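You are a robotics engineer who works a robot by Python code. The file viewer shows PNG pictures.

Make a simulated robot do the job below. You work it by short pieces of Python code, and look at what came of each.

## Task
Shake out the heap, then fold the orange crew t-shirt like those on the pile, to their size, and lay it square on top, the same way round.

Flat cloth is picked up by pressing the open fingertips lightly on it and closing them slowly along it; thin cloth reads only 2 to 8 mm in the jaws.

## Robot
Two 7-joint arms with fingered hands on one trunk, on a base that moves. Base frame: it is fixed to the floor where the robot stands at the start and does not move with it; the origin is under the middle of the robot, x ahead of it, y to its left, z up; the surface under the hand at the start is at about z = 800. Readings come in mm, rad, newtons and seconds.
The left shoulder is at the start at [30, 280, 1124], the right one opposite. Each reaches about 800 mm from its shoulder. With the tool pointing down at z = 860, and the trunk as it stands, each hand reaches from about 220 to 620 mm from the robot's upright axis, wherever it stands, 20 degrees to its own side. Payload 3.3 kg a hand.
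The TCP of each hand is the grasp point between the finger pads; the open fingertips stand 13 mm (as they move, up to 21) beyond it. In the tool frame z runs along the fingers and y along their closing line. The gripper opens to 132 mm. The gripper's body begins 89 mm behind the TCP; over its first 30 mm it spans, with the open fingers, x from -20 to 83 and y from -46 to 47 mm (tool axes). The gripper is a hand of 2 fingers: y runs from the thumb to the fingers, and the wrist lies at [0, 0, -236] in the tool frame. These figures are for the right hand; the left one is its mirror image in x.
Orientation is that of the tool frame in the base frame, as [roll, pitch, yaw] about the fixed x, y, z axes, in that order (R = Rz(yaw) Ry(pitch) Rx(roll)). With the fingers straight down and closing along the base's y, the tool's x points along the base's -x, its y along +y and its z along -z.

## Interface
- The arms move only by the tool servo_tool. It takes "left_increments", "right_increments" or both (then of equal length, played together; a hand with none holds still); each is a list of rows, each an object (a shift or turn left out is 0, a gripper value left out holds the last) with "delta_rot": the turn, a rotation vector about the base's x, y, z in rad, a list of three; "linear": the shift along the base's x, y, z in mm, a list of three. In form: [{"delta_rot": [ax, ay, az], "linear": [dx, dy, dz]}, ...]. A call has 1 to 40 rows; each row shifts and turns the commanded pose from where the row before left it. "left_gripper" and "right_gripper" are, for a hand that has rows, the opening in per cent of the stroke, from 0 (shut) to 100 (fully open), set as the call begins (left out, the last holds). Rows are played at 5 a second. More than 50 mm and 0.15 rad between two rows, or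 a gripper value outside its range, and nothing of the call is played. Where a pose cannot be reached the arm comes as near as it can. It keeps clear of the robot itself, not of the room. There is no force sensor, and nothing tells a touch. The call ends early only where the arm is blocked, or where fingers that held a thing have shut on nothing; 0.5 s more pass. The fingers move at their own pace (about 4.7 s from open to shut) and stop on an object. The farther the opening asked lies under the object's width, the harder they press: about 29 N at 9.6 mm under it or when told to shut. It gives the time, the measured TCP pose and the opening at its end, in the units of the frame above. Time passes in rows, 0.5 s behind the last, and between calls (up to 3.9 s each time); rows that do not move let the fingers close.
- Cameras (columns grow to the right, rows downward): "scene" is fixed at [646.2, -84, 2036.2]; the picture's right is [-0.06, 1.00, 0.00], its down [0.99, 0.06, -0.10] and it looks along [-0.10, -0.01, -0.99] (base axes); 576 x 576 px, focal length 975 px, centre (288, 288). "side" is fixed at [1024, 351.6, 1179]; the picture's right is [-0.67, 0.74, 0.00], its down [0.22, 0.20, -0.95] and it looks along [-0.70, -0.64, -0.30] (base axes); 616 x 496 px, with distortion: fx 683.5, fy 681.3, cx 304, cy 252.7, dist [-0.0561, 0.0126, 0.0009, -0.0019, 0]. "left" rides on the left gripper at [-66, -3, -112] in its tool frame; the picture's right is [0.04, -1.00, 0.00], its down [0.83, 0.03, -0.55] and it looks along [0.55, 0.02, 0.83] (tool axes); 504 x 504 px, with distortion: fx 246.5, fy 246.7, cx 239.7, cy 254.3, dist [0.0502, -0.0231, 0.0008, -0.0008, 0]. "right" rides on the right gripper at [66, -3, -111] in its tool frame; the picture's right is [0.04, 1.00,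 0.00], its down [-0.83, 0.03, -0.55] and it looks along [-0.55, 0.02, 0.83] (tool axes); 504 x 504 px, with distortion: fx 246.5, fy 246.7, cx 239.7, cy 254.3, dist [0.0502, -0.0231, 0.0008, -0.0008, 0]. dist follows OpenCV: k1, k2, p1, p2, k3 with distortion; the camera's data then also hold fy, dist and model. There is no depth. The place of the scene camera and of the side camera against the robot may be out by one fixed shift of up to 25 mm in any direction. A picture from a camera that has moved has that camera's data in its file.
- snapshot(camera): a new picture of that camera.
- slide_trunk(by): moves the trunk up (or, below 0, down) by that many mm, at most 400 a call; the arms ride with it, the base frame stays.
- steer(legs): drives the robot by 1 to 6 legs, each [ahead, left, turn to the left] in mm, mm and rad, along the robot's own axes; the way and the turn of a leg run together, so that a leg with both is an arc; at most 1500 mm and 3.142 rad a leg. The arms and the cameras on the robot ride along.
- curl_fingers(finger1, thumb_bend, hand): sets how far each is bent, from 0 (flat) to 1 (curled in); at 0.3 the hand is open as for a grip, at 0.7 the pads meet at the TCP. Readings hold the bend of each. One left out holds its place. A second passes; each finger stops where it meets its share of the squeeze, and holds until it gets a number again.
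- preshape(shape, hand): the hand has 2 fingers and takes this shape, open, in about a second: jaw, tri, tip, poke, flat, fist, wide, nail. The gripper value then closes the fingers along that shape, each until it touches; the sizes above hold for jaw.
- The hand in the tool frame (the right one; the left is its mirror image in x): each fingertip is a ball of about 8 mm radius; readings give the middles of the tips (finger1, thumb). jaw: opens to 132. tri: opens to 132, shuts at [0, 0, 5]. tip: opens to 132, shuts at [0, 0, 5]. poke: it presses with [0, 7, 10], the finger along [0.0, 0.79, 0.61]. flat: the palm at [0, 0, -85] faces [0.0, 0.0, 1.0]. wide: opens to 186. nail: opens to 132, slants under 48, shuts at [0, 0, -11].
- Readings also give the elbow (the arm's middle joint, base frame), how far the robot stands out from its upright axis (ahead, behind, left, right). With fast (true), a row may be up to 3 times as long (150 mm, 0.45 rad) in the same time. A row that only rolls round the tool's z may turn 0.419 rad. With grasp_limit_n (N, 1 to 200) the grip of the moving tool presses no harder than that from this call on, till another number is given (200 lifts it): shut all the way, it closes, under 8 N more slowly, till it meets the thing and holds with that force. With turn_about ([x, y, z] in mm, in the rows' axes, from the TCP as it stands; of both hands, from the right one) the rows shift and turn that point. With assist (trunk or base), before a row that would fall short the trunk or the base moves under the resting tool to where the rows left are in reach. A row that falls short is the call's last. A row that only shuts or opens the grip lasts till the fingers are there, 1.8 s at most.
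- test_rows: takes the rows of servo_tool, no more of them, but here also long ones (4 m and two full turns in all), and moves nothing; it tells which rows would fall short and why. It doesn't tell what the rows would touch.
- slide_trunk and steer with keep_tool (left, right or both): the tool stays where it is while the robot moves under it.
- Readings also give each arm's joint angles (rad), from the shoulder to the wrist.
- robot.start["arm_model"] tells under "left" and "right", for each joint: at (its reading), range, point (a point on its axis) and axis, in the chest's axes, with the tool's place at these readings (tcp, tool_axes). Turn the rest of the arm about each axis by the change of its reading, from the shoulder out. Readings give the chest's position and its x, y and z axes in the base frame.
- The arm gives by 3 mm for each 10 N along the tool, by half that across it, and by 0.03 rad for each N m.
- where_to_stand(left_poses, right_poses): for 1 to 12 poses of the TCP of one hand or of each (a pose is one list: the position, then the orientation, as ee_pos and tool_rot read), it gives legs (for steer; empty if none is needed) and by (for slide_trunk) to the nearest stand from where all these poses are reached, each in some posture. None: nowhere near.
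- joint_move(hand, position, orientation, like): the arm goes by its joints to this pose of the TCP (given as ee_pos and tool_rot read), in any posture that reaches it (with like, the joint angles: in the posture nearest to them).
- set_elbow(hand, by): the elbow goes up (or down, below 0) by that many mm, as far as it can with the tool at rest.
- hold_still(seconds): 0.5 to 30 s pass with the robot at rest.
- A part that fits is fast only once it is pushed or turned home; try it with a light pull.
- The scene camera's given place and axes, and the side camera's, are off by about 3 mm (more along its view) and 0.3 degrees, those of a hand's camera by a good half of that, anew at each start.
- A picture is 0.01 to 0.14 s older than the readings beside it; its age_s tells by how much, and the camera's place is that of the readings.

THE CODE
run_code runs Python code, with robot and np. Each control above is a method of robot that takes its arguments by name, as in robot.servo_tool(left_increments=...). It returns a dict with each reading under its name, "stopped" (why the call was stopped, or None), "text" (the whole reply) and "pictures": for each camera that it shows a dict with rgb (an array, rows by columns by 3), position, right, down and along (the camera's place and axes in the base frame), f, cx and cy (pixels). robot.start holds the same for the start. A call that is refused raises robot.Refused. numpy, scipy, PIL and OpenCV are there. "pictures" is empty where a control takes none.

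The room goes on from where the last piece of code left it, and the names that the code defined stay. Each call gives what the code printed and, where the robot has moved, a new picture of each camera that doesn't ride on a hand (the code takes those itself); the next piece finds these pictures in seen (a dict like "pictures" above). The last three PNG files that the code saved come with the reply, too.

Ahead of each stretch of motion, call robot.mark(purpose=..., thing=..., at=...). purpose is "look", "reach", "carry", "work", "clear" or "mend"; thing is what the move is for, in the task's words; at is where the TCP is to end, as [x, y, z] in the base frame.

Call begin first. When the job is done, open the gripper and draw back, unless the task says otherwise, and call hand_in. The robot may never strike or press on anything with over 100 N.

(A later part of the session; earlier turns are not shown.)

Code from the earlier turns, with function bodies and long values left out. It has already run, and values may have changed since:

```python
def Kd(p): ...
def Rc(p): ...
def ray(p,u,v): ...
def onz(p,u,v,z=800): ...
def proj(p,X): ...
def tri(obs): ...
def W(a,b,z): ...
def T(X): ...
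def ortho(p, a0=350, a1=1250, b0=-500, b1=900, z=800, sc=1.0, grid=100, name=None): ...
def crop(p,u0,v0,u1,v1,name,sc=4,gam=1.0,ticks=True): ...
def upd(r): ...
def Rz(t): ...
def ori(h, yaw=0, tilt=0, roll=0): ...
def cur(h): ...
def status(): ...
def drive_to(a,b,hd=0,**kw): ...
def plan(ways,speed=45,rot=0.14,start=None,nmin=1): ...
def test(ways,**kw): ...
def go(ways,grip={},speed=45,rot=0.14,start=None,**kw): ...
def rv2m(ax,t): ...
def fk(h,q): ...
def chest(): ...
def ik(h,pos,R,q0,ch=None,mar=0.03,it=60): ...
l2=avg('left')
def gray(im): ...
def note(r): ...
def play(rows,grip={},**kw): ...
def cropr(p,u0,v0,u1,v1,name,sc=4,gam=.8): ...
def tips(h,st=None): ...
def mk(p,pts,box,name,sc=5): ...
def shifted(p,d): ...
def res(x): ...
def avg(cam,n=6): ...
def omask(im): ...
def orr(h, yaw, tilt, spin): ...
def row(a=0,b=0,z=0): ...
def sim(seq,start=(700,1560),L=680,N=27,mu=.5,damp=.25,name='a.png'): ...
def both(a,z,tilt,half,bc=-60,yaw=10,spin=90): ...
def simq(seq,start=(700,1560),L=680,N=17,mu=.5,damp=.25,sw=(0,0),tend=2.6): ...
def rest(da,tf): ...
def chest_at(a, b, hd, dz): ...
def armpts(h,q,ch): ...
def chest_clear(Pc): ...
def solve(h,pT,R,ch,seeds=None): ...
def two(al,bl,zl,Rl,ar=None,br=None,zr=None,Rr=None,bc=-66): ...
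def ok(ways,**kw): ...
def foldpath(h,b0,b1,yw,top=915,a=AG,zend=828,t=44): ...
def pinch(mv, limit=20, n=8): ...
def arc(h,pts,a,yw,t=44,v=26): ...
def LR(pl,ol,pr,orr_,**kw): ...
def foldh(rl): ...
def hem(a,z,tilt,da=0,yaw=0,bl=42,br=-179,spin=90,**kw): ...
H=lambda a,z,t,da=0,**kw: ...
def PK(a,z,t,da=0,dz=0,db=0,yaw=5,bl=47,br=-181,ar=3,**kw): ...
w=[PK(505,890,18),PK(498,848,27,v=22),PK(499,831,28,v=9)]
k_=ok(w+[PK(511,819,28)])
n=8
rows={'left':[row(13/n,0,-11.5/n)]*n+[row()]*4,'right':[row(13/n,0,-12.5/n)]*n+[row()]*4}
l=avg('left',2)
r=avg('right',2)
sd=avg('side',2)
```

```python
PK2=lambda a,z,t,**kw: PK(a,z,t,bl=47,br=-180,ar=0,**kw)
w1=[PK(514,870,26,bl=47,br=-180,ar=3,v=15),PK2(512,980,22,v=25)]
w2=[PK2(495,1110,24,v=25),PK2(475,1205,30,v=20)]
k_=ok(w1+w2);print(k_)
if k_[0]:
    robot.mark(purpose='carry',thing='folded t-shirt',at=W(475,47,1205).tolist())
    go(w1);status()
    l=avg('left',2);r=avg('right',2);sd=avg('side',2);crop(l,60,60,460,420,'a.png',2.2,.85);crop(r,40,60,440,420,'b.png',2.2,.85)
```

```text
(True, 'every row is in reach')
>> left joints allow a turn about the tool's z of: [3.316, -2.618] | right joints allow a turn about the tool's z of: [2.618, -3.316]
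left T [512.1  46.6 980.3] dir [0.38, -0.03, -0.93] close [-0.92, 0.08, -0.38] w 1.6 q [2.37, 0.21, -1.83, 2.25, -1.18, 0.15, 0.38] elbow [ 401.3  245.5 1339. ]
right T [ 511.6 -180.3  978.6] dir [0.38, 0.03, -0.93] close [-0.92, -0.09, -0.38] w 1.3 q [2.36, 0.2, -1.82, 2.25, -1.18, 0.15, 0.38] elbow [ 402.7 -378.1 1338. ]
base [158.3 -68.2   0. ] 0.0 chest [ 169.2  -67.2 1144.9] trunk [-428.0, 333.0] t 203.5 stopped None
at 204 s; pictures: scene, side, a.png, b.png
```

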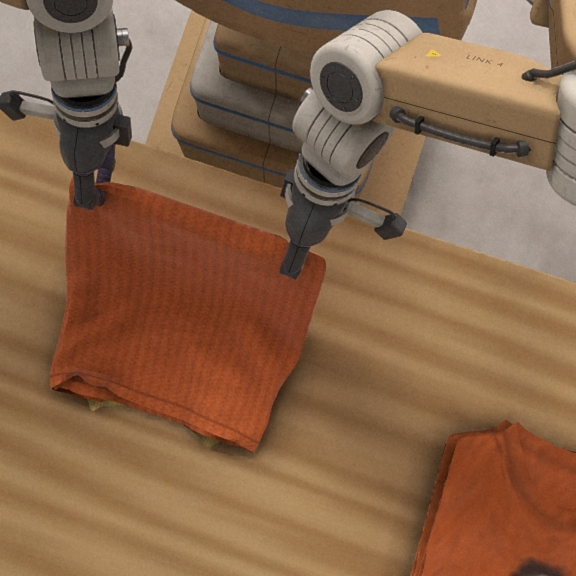

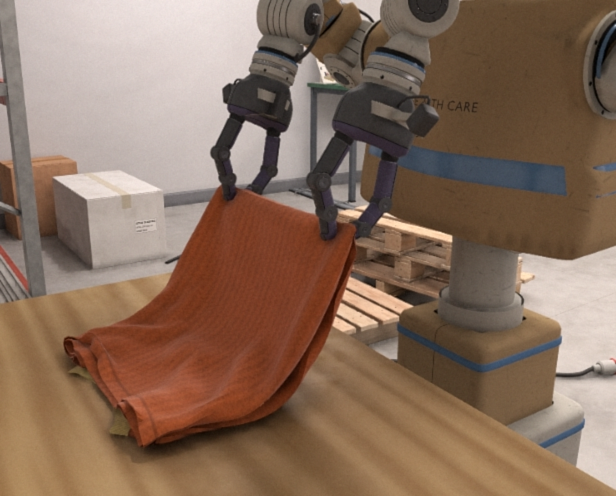

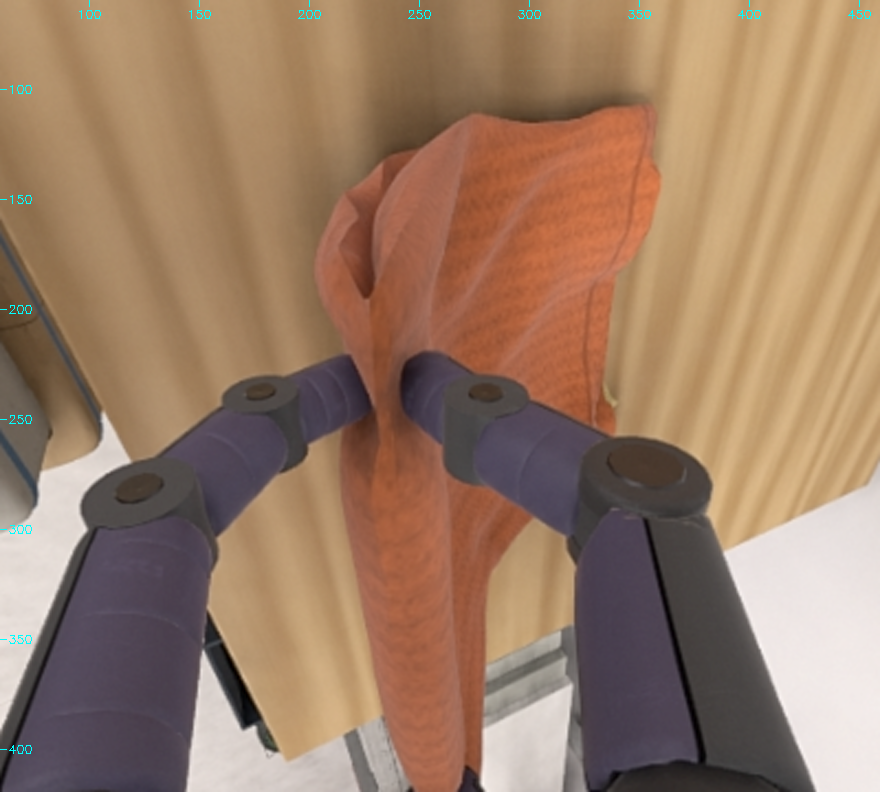

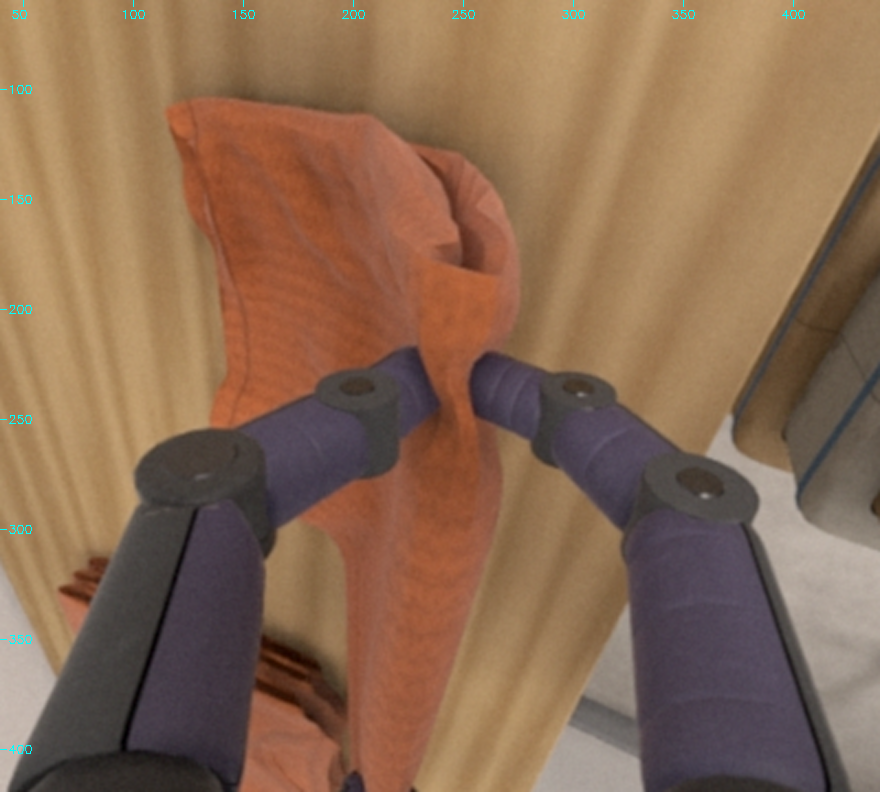

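```python
print(ok(w2))
robot.mark(purpose="carry", thing="folded t-shirt", at=W(475,47,1205).tolist())
r=go(w2)
status()
s=avg('side',3)
crop(s,0,0,616,496,'side.png',2,1.0)
```

```text
(True, 'every row is in reach')
>> left joints allow a turn about the tool's z of: [2.967, -2.967] | right joints allow a turn about the tool's z of: [2.967, -2.967]
left T [ 475.6   48.  1203.9] dir [0.5, -0.04, -0.87] close [-0.86, 0.08, -0.5] w 1.3 q [2.93, 0.27, -1.7, 1.91, -1.33, 0.75, 0.05] elbow [ 260.2  263.7 1424. ]
right T [ 474.6 -180.  1204.6] dir [0.5, 0.04, -0.87] close [-0.86, -0.07, -0.5] w 1.3 q [2.93, 0.26, -1.69, 1.9, -1.33, 0.75, 0.06] elbow [ 260.7 -396.3 1424. ]
base [158.3 -68.2   0. ] 0.0 chest [ 167.6  -67.1 1145.5] trunk [-428.0, 333.0] t 206.8 stopped None
at 207 s; pictures: scene, side, side.png
```

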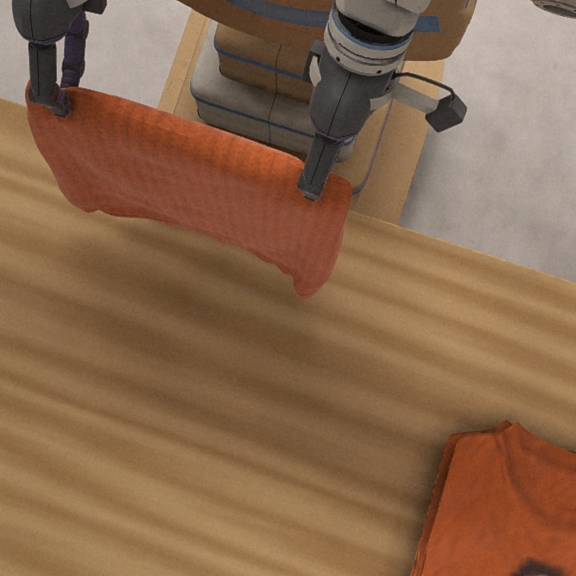

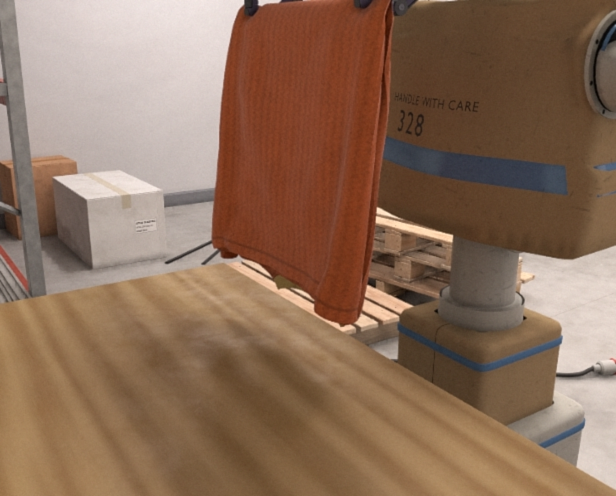

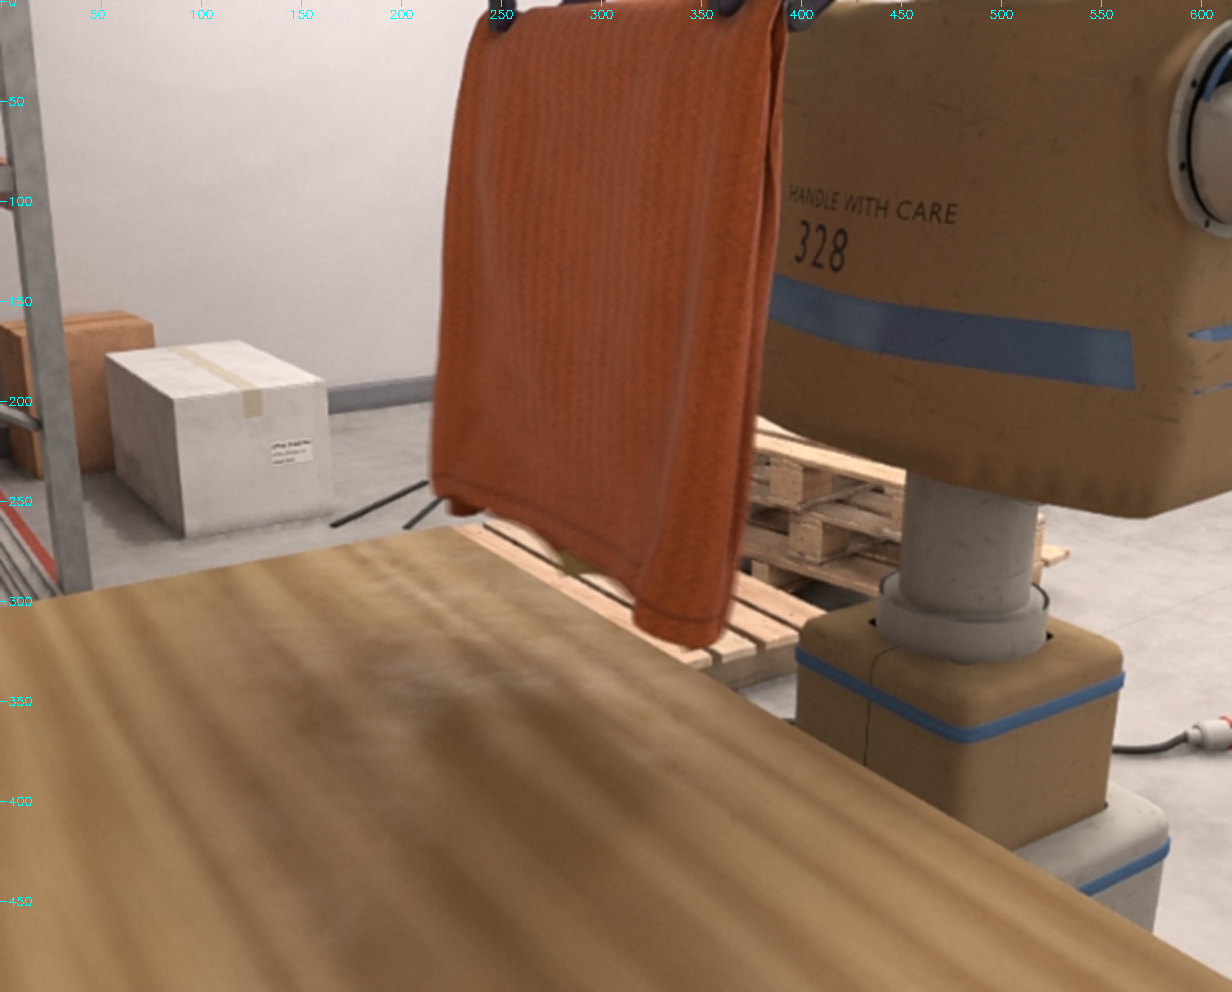

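```python
sc=avg('scene',3)
crop(sc,0,50,400,330,'sc.png',3,1.0)
import inspect
print(tri([(sc,308,295),(s,352,323)]))
print(tri([(sc,88,211),(s,228,257)]))
for u,v in [(352,182),(27,113),(50,88)]:
    print(u,v,onz(sc,u,v,1205))
l=avg('left',2); r_=avg('right',2)
crop(l,0,0,504,504,'l.png',2,1.0); crop(r_,0,0,504,504,'r.png',2,1.0)
```

```text
(array([532.4, -59.2, 890.7]), [14.4, 14.4])
(array([ 451.2, -329. ,  884.5]), [7.5, 7.5])
352 182 [ 473.6  -43.1 1205. ]
27 113 [ 429.8 -322.5 1205. ]
50 88 [ 406.9 -304.8 1205. ]
at 208 s; pictures: sc.png, l.png, r.png
```

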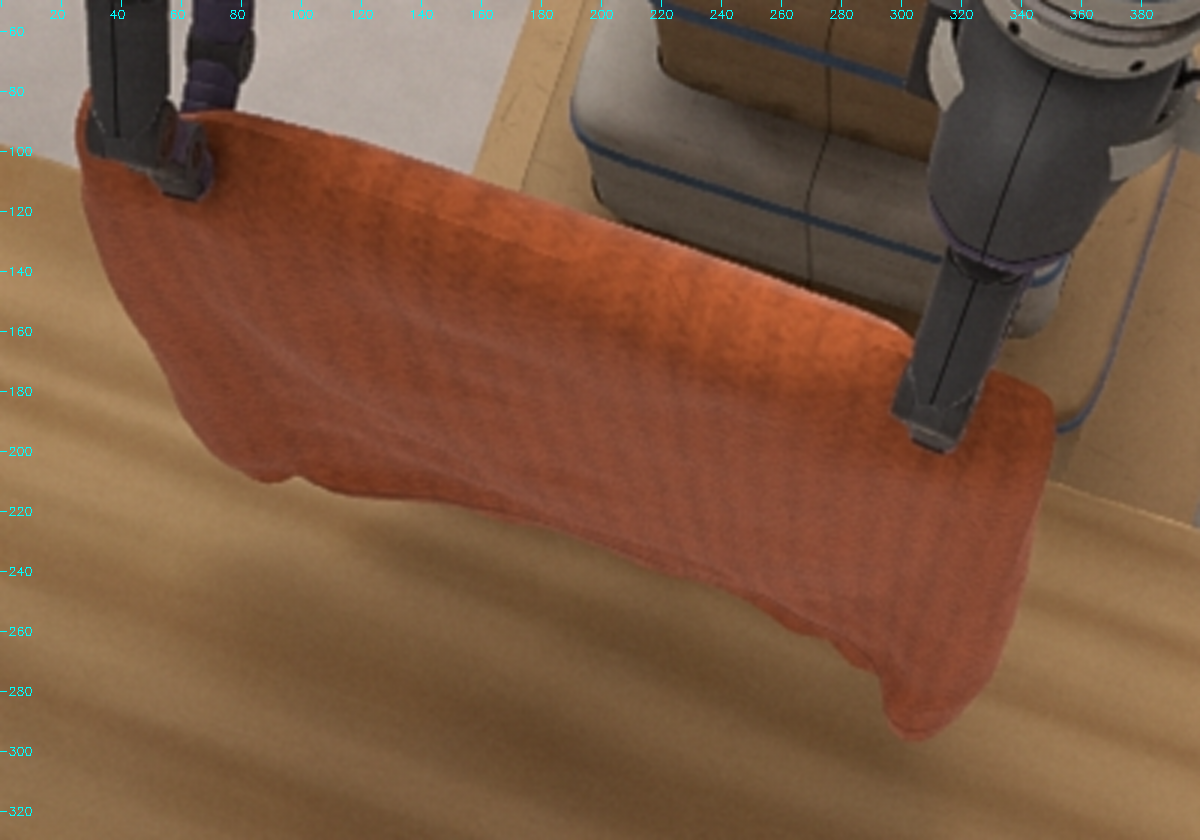

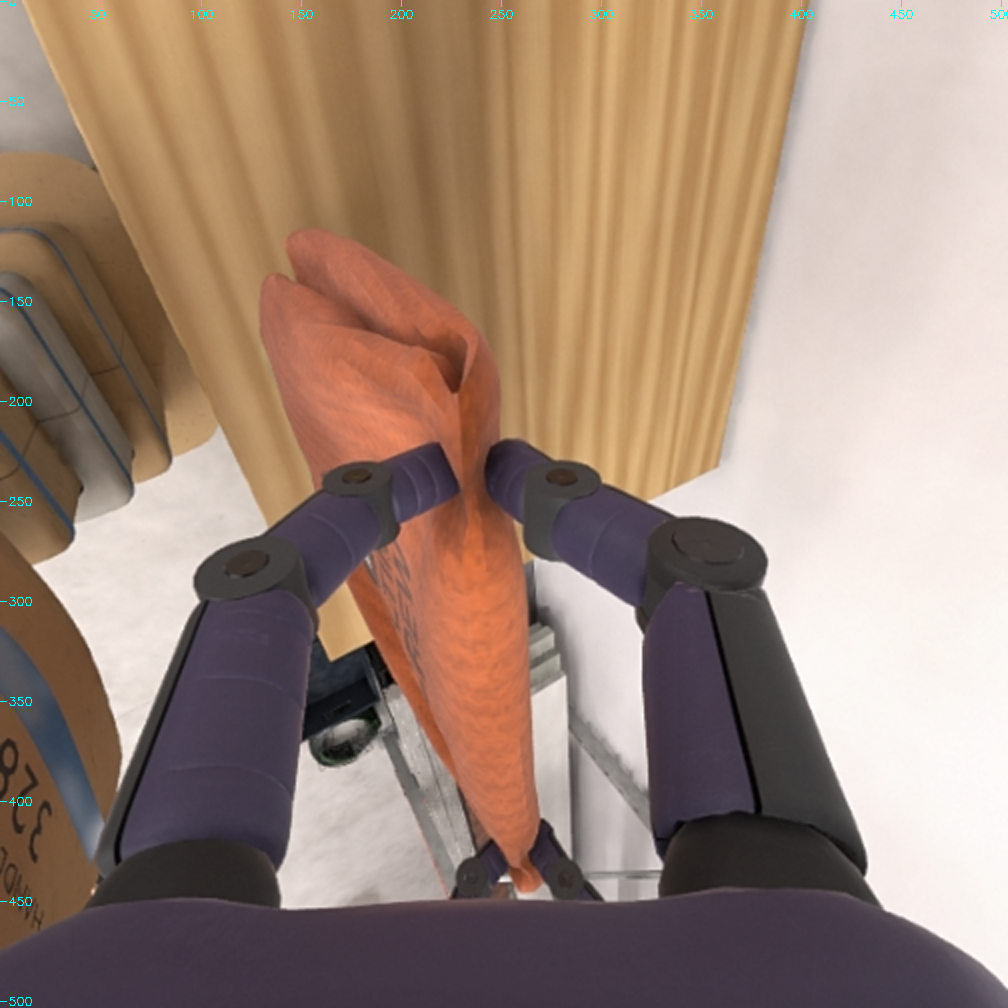

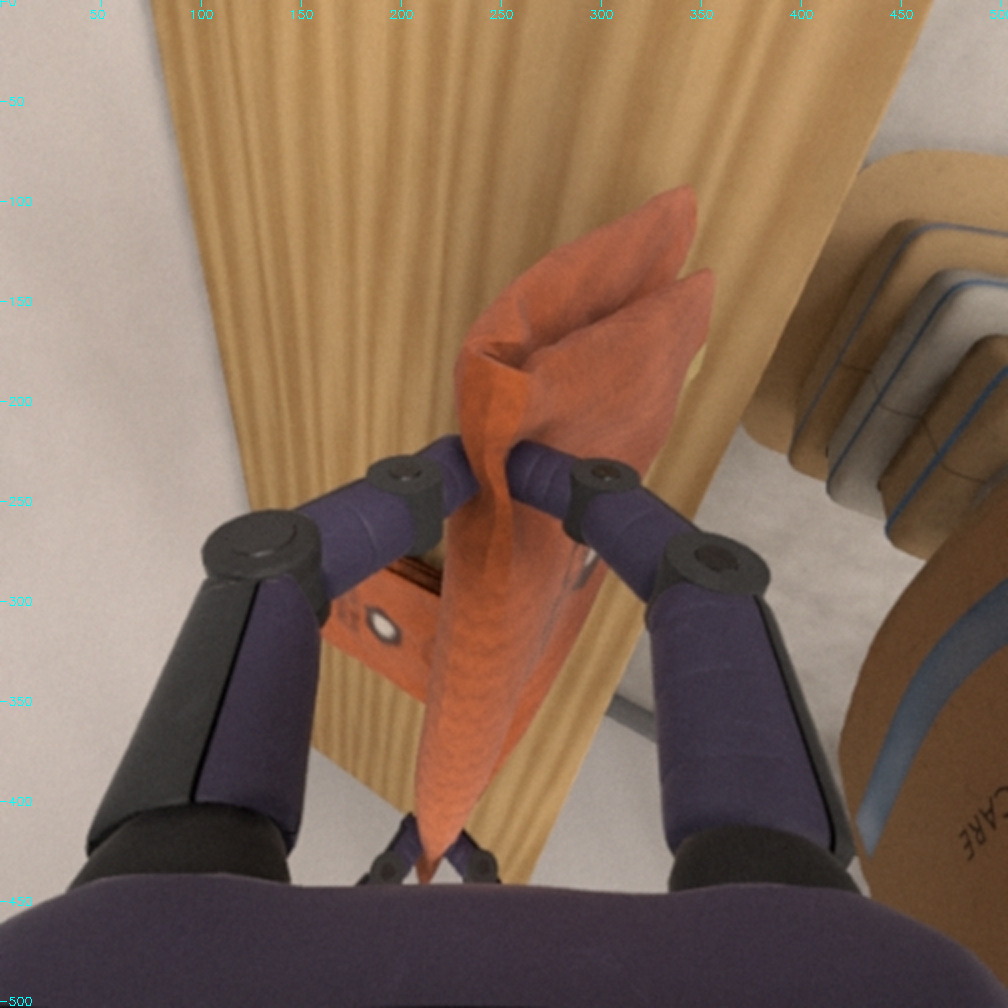

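```python
for nm,(u,v) in dict(sh=(451,435),sh2=(480,431),col=(508,421),c2=(575,452),side=(412,570)).items():
    print(nm,T(onz(sc,u,v,851)).round(1))
for nm,(u,v) in dict(hemL=(150,115),colL=(136,137)).items():
    print(nm,T(onz(l,u,v,887)).round(1))
for nm,(u,v) in dict(hemR=(345,93),colR=(353,134)).items():
    print(nm,T(onz(r_,u,v,887)).round(1))
def chain(base_a,pts):
    off=158.3-base_a
    return [PK2(a+off,z,t) for a,z,t in pts]
for ba in (235,250,265):
    pts=[(548,1170,26),(575,1135,28),(640,1085,32),(720,1030,35),(800,975,36),(880,915,38),(940,882,38)]
    print(ba,ok(chain(ba,pts)))
ortho(l2,560,1000,230,630,z=851,sc=2,grid=50,name='pile.png')
ortho(sc,560,1000,230,630,z=851,sc=2,grid=50,name='pile2.png')
```

```text
sh [644.9 279.2 851. ]
sh2 [629.9 310.5 851. ]
col [608.5 338.7 851. ]
c2 [619.1 424.4 851. ]
side [808.1 281.1 851. ]
hemL [516.6  85.4 887. ]
colL [488.4  62.3 887. ]
hemR [ 503.1 -244.2  887. ]
colR [ 475.5 -199.5  887. ]
235 (False, 'left hand would fall short: row 15 (row 15: joint 3 at its end (1 is at the shoulder); short by 9.0 mm and 0.0 rad; another posture of the arm reaches the last pose; with | right hand would fall short: row 15 (row 15: joint 3 at its end (1 is at the shoulder); short by 9.0 mm and 0.0 rad; another posture of the arm reaches the last pose; wit')
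250 (True, 'every row is in reach')
265 (True, 'every row is in reach')
at 208 s; pictures: scene, side, pile.png, pile2.png
```

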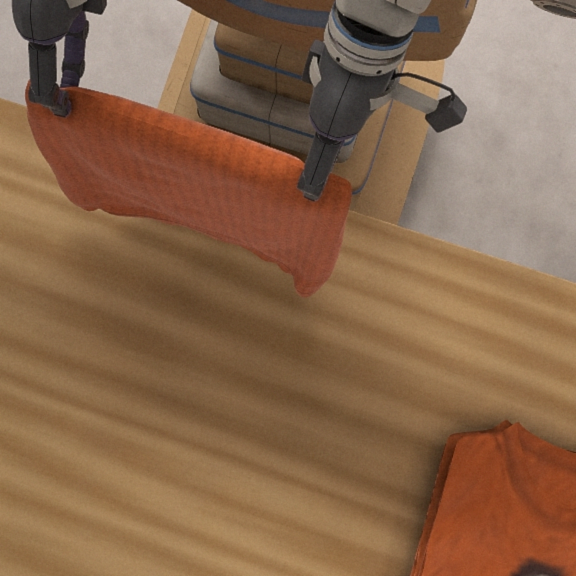

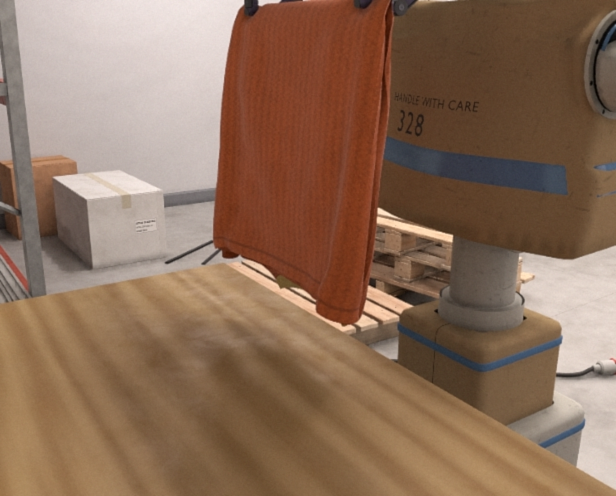

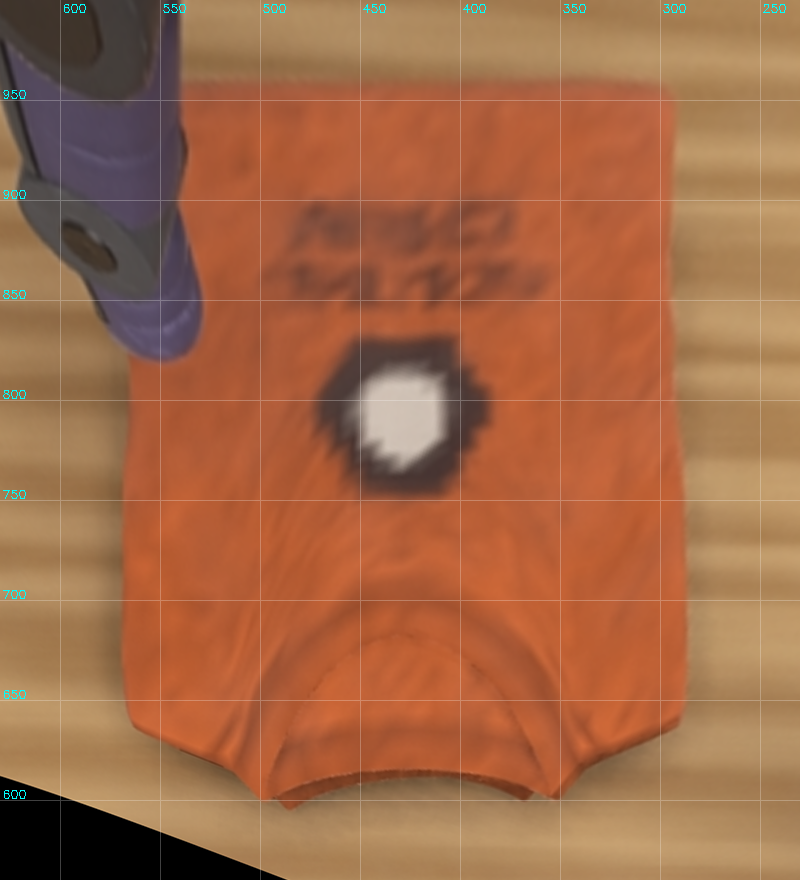

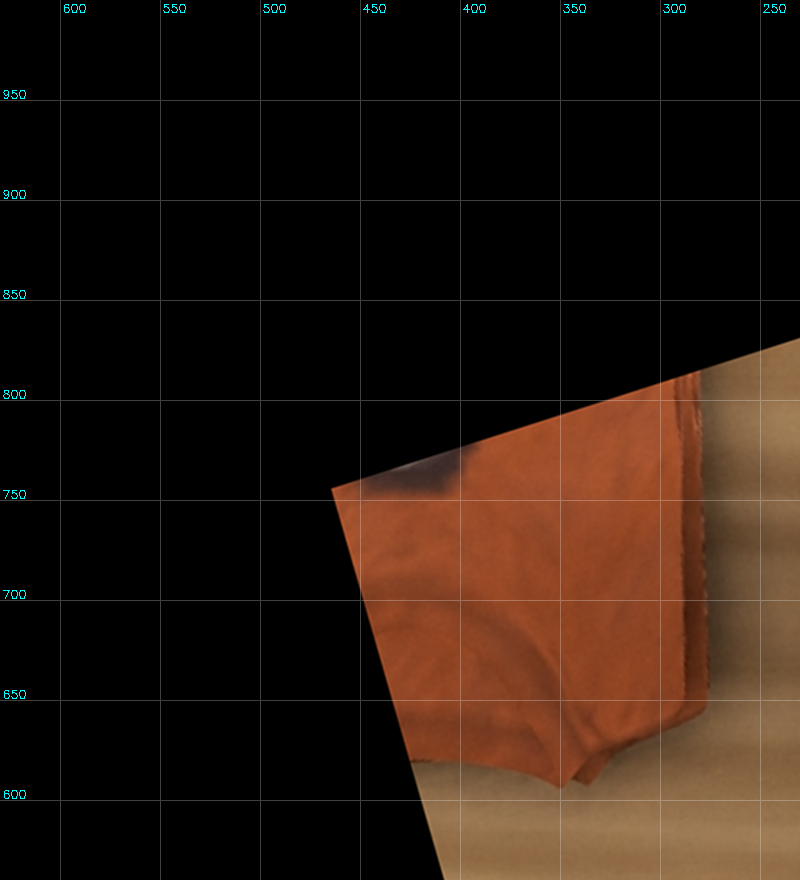

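```python
robot.mark(purpose="carry", thing="folded t-shirt", at=W(572,541,1205).tolist())
r=drive_to(255,426)
status()
sc=avg('scene',2); l=avg('left',2); r_=avg('right',2)
crop(l,0,0,504,504,'l.png',2,1.0); crop(r_,0,0,504,504,'r.png',2,1.0)
```

```text
left T [ 571.9  540.8 1203.9] dir [0.5, -0.04, -0.87] close [-0.86, 0.07, -0.5] w 1.3 q [2.93, 0.27, -1.7, 1.91, -1.33, 0.75, 0.05] elbow [ 355.9  755.4 1424. ]
right T [ 571.3  313.2 1204.7] dir [0.5, 0.04, -0.87] close [-0.86, -0.07, -0.5] w 1.3 q [2.93, 0.26, -1.69, 1.9, -1.33, 0.75, 0.06] elbow [ 357.2   96.7 1424. ]
base [254.4 424.3   0. ] 0.0 chest [ 264.2  425.7 1145.5] trunk [-427.0, 334.0] t 211.6 stopped None
at 213 s; pictures: scene, side, l.png, r.png
```

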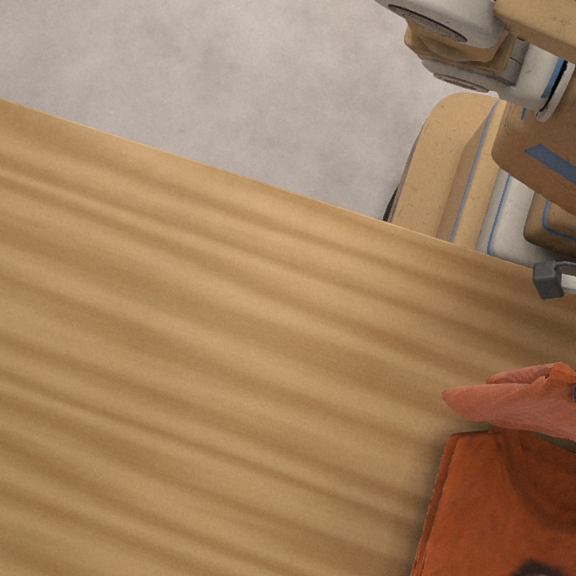

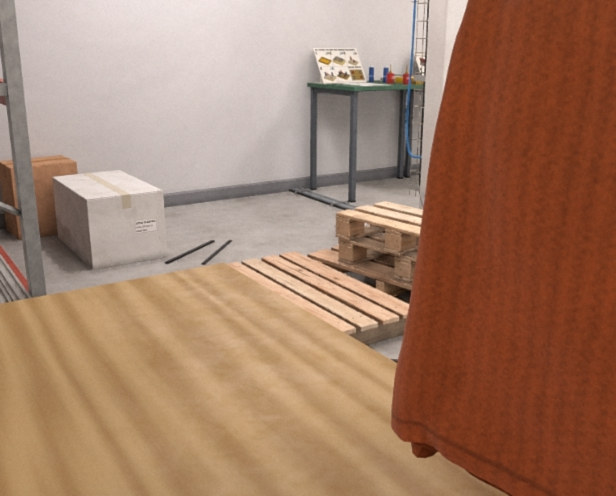

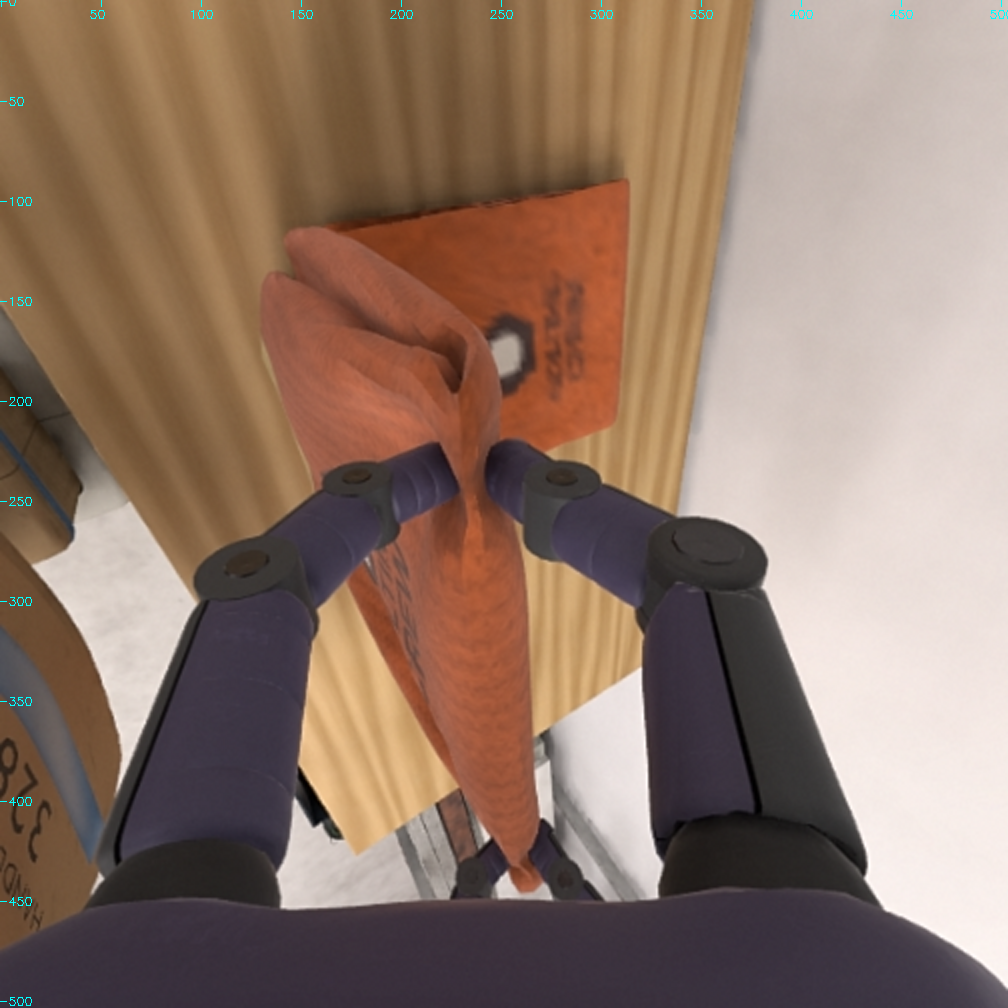

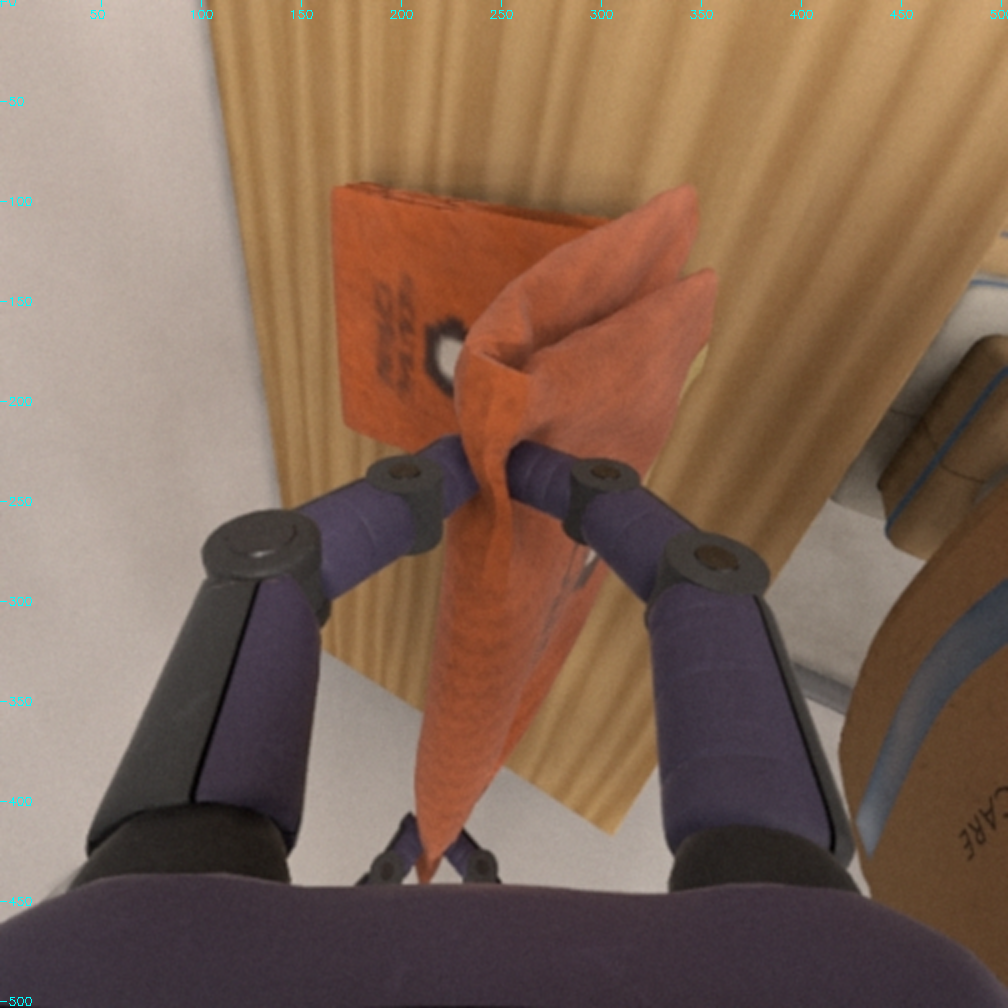

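```python
def TT(x): 
    X,e=x; return T(X).round(1),e
print('far left',TT(tri([(l,313.5,89.5),(r_,172,213)])))
print('far right',TT(tri([(l,307,212),(r_,166,93.5)])))
print(T(onz(l,313.5,89.5,851)),T(onz(l,307,212,851)),T(onz(r_,166,93.5,851)),T(onz(r_,172,213,851)))
s=avg('side',2)
print('hemR',TT(tri([(sc,443,396),(r_,346,94)])),TT(tri([(s,397,436),(r_,346,94)])))
print('colR',TT(tri([(sc,487,380),(r_,354,135)])),TT(tri([(s,418,455),(r_,354,135)])))
print('hemL',T(onz(l,146,116,887)),'colL',T(onz(l,136,137,887)))
ortho(l,560,1000,230,630,z=851,sc=1.6,grid=50,name='pl.png')
ortho(r_,560,1000,230,630,z=851,sc=1.6,grid=50,name='pr.png')
```

```text
far left (array([958.5, 566. , 846.4]), [1.3, 1.3])
far right (array([955.1, 293.8, 848.8]), [0.1, 0.1])
[952.5 566.5 851. ] [952.9 295.4 851. ] [953.2 293.6 851. ] [955.9 563.3 851. ]
hemR (array([603.1, 251.8, 868.2]), [2.8, 2.8]) (array([599.7, 249.9, 876.2]), [0.7, 0.7])
colR (array([571.6, 295.3, 879.5]), [0.5, 0.5]) (array([584.7, 284.1, 870.7]), [17.1, 17.1])
hemL [607.4 577.2 887. ] colL [585.1 554.4 887. ]
at 213 s; pictures: pl.png, pr.png
```

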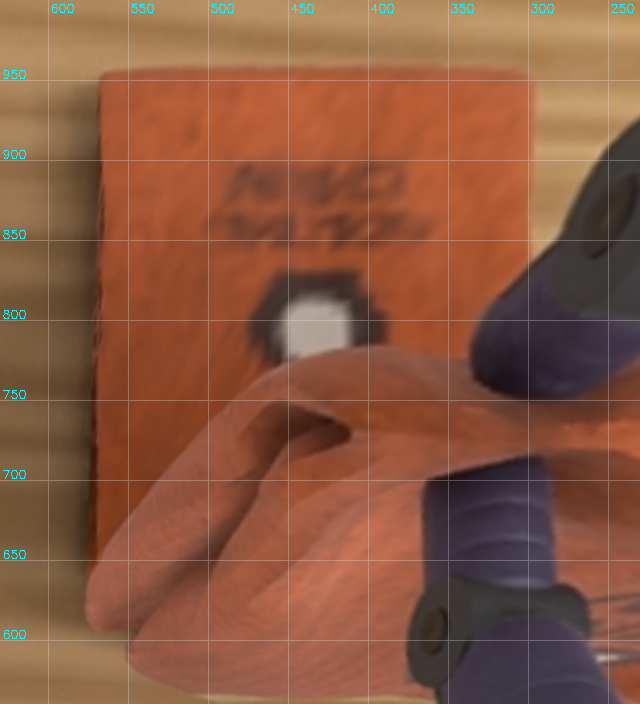

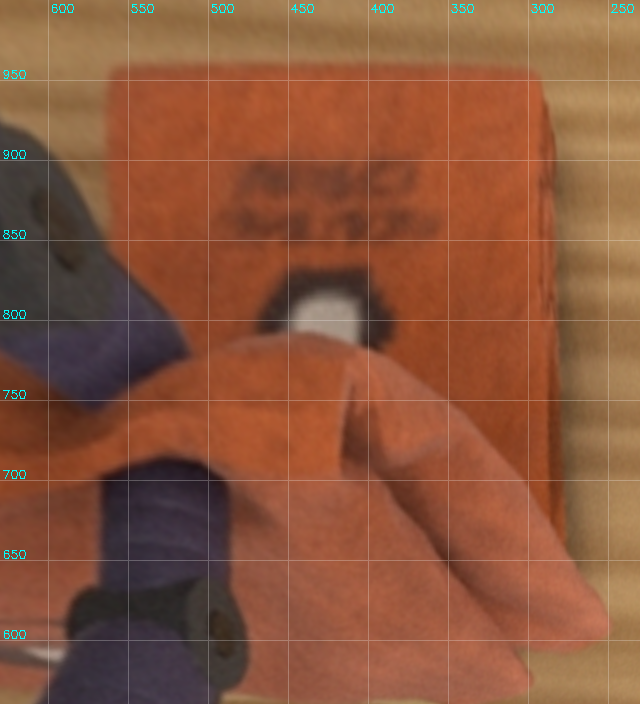

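```python
sc=avg('scene',4); l=avg('left',4); r_=avg('right',4); s=avg('side',3)
crop(sc,420,330,576,460,'a.png',7,1.0)
crop(r_,215,75,375,235,'b.png',6,1.0)
crop(l,115,95,275,255,'c.png',6,1.0)
hang=dict(sc=sc,l=l,r=r_,s=s)
```

```text
at 213 s; pictures: a.png, b.png, c.png
```

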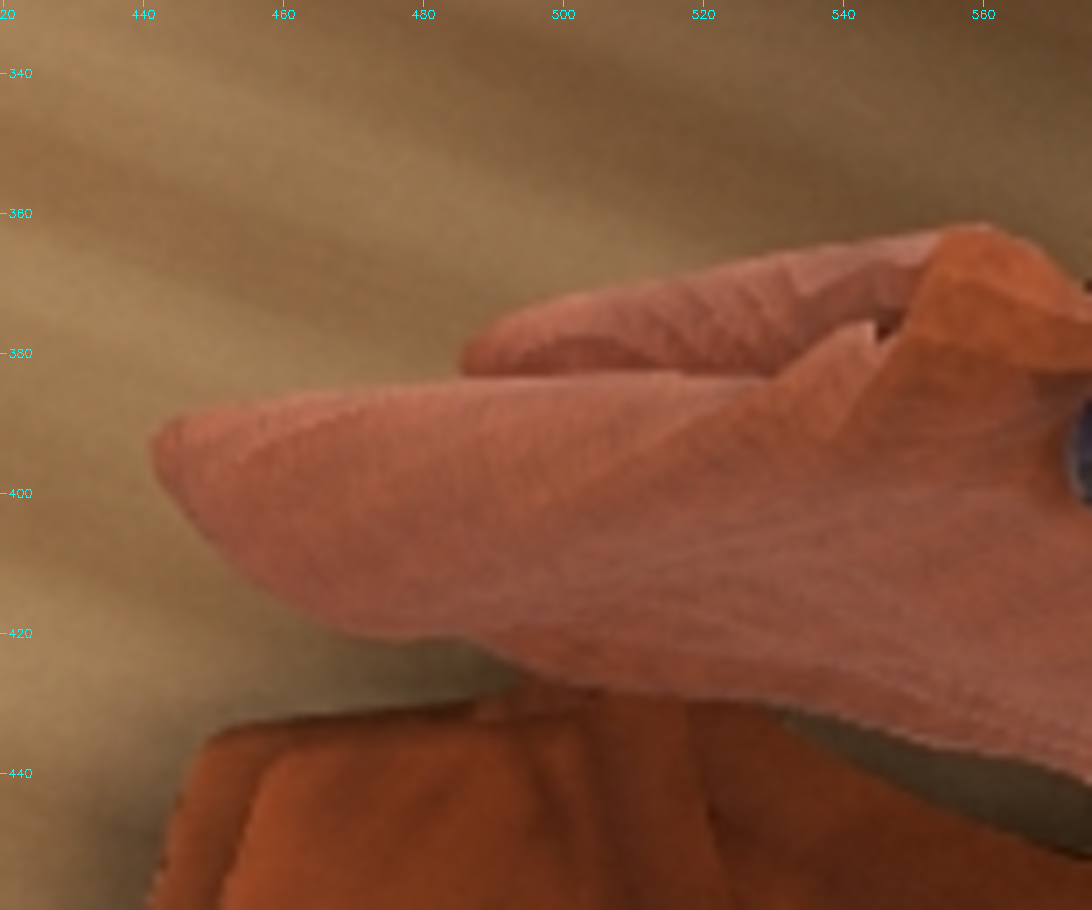

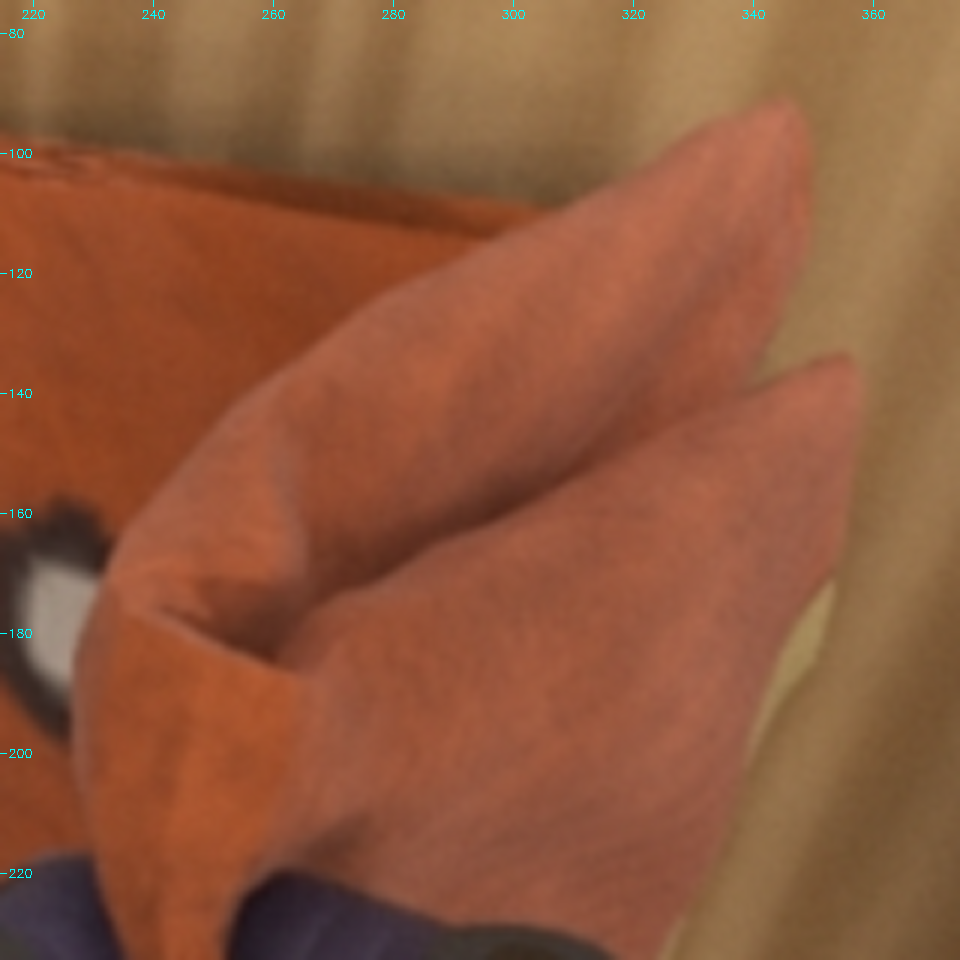

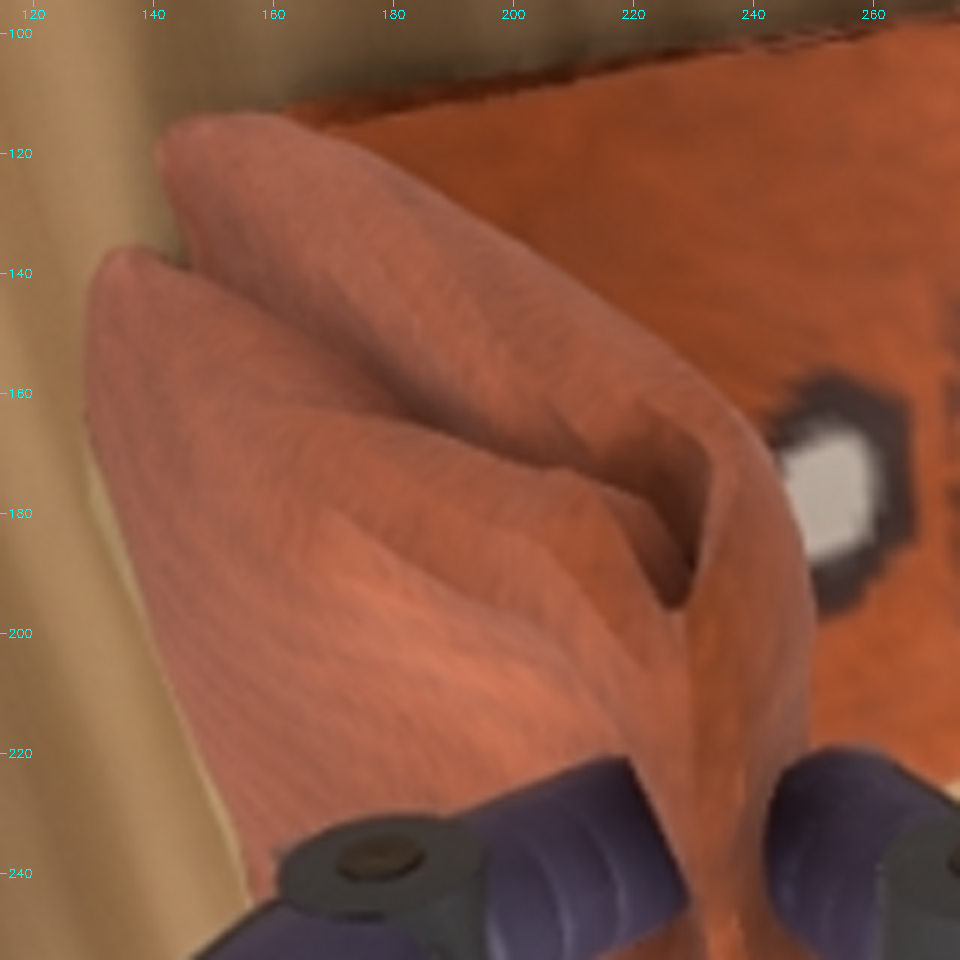

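```python
def PP(a,z,t,bc=429.5,**kw): return PK(a,z,t,bl=bc+113.7,br=bc-113.7,ar=0,**kw)
w=[PP(568,1168,27,v=22),PP(605,1158,28,v=24),PP(660,1145,30,v=28),PP(720,1105,32,v=30),PP(790,1036,34,v=30),PP(858,965,35,v=28)]
print(ok(w+[PP(915,908,36),PP(942,884,36)]))
if ok(w)[0]:
    robot.mark(purpose="carry", thing="folded t-shirt", at=W(942,543,884).tolist())
    r=go(w)
    status()
    sc=avg('scene',2); l=avg('left',2); r_=avg('right',2)
    crop(sc,400,350,576,576,'a.png',4,1.0)
    crop(l,0,0,504,504,'l.png',2,1.0); crop(r_,0,0,504,504,'r.png',2,1.0)
```

```text
(True, 'every row is in reach')
>> left joints allow a turn about the tool's z of: [2.793, -3.84] | right joints allow a turn about the tool's z of: [3.84, -2.793]
left T [858.  542.1 964.6] dir [0.57, -0.05, -0.82] close [-0.82, 0.07, -0.57] w 1.3 q [2.11, 0.06, -2.2, 1.32, -0.88, 0.05, -0.33] elbow [ 545.8  700.3 1271. ]
right T [858.2 315.6 964.3] dir [0.57, 0.05, -0.82] close [-0.82, -0.07, -0.57] w 1.6 q [2.1, 0.04, -2.19, 1.29, -0.9, 0.05, -0.34] elbow [ 547.3  156.3 1269. ]
base [254.4 424.1   0. ] 0.0 chest [ 267.7  424.9 1145.7] trunk [-427.0, 334.0] t 216.6 stopped None
at 217 s; pictures: scene, side, a.png, l.png, r.png
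```

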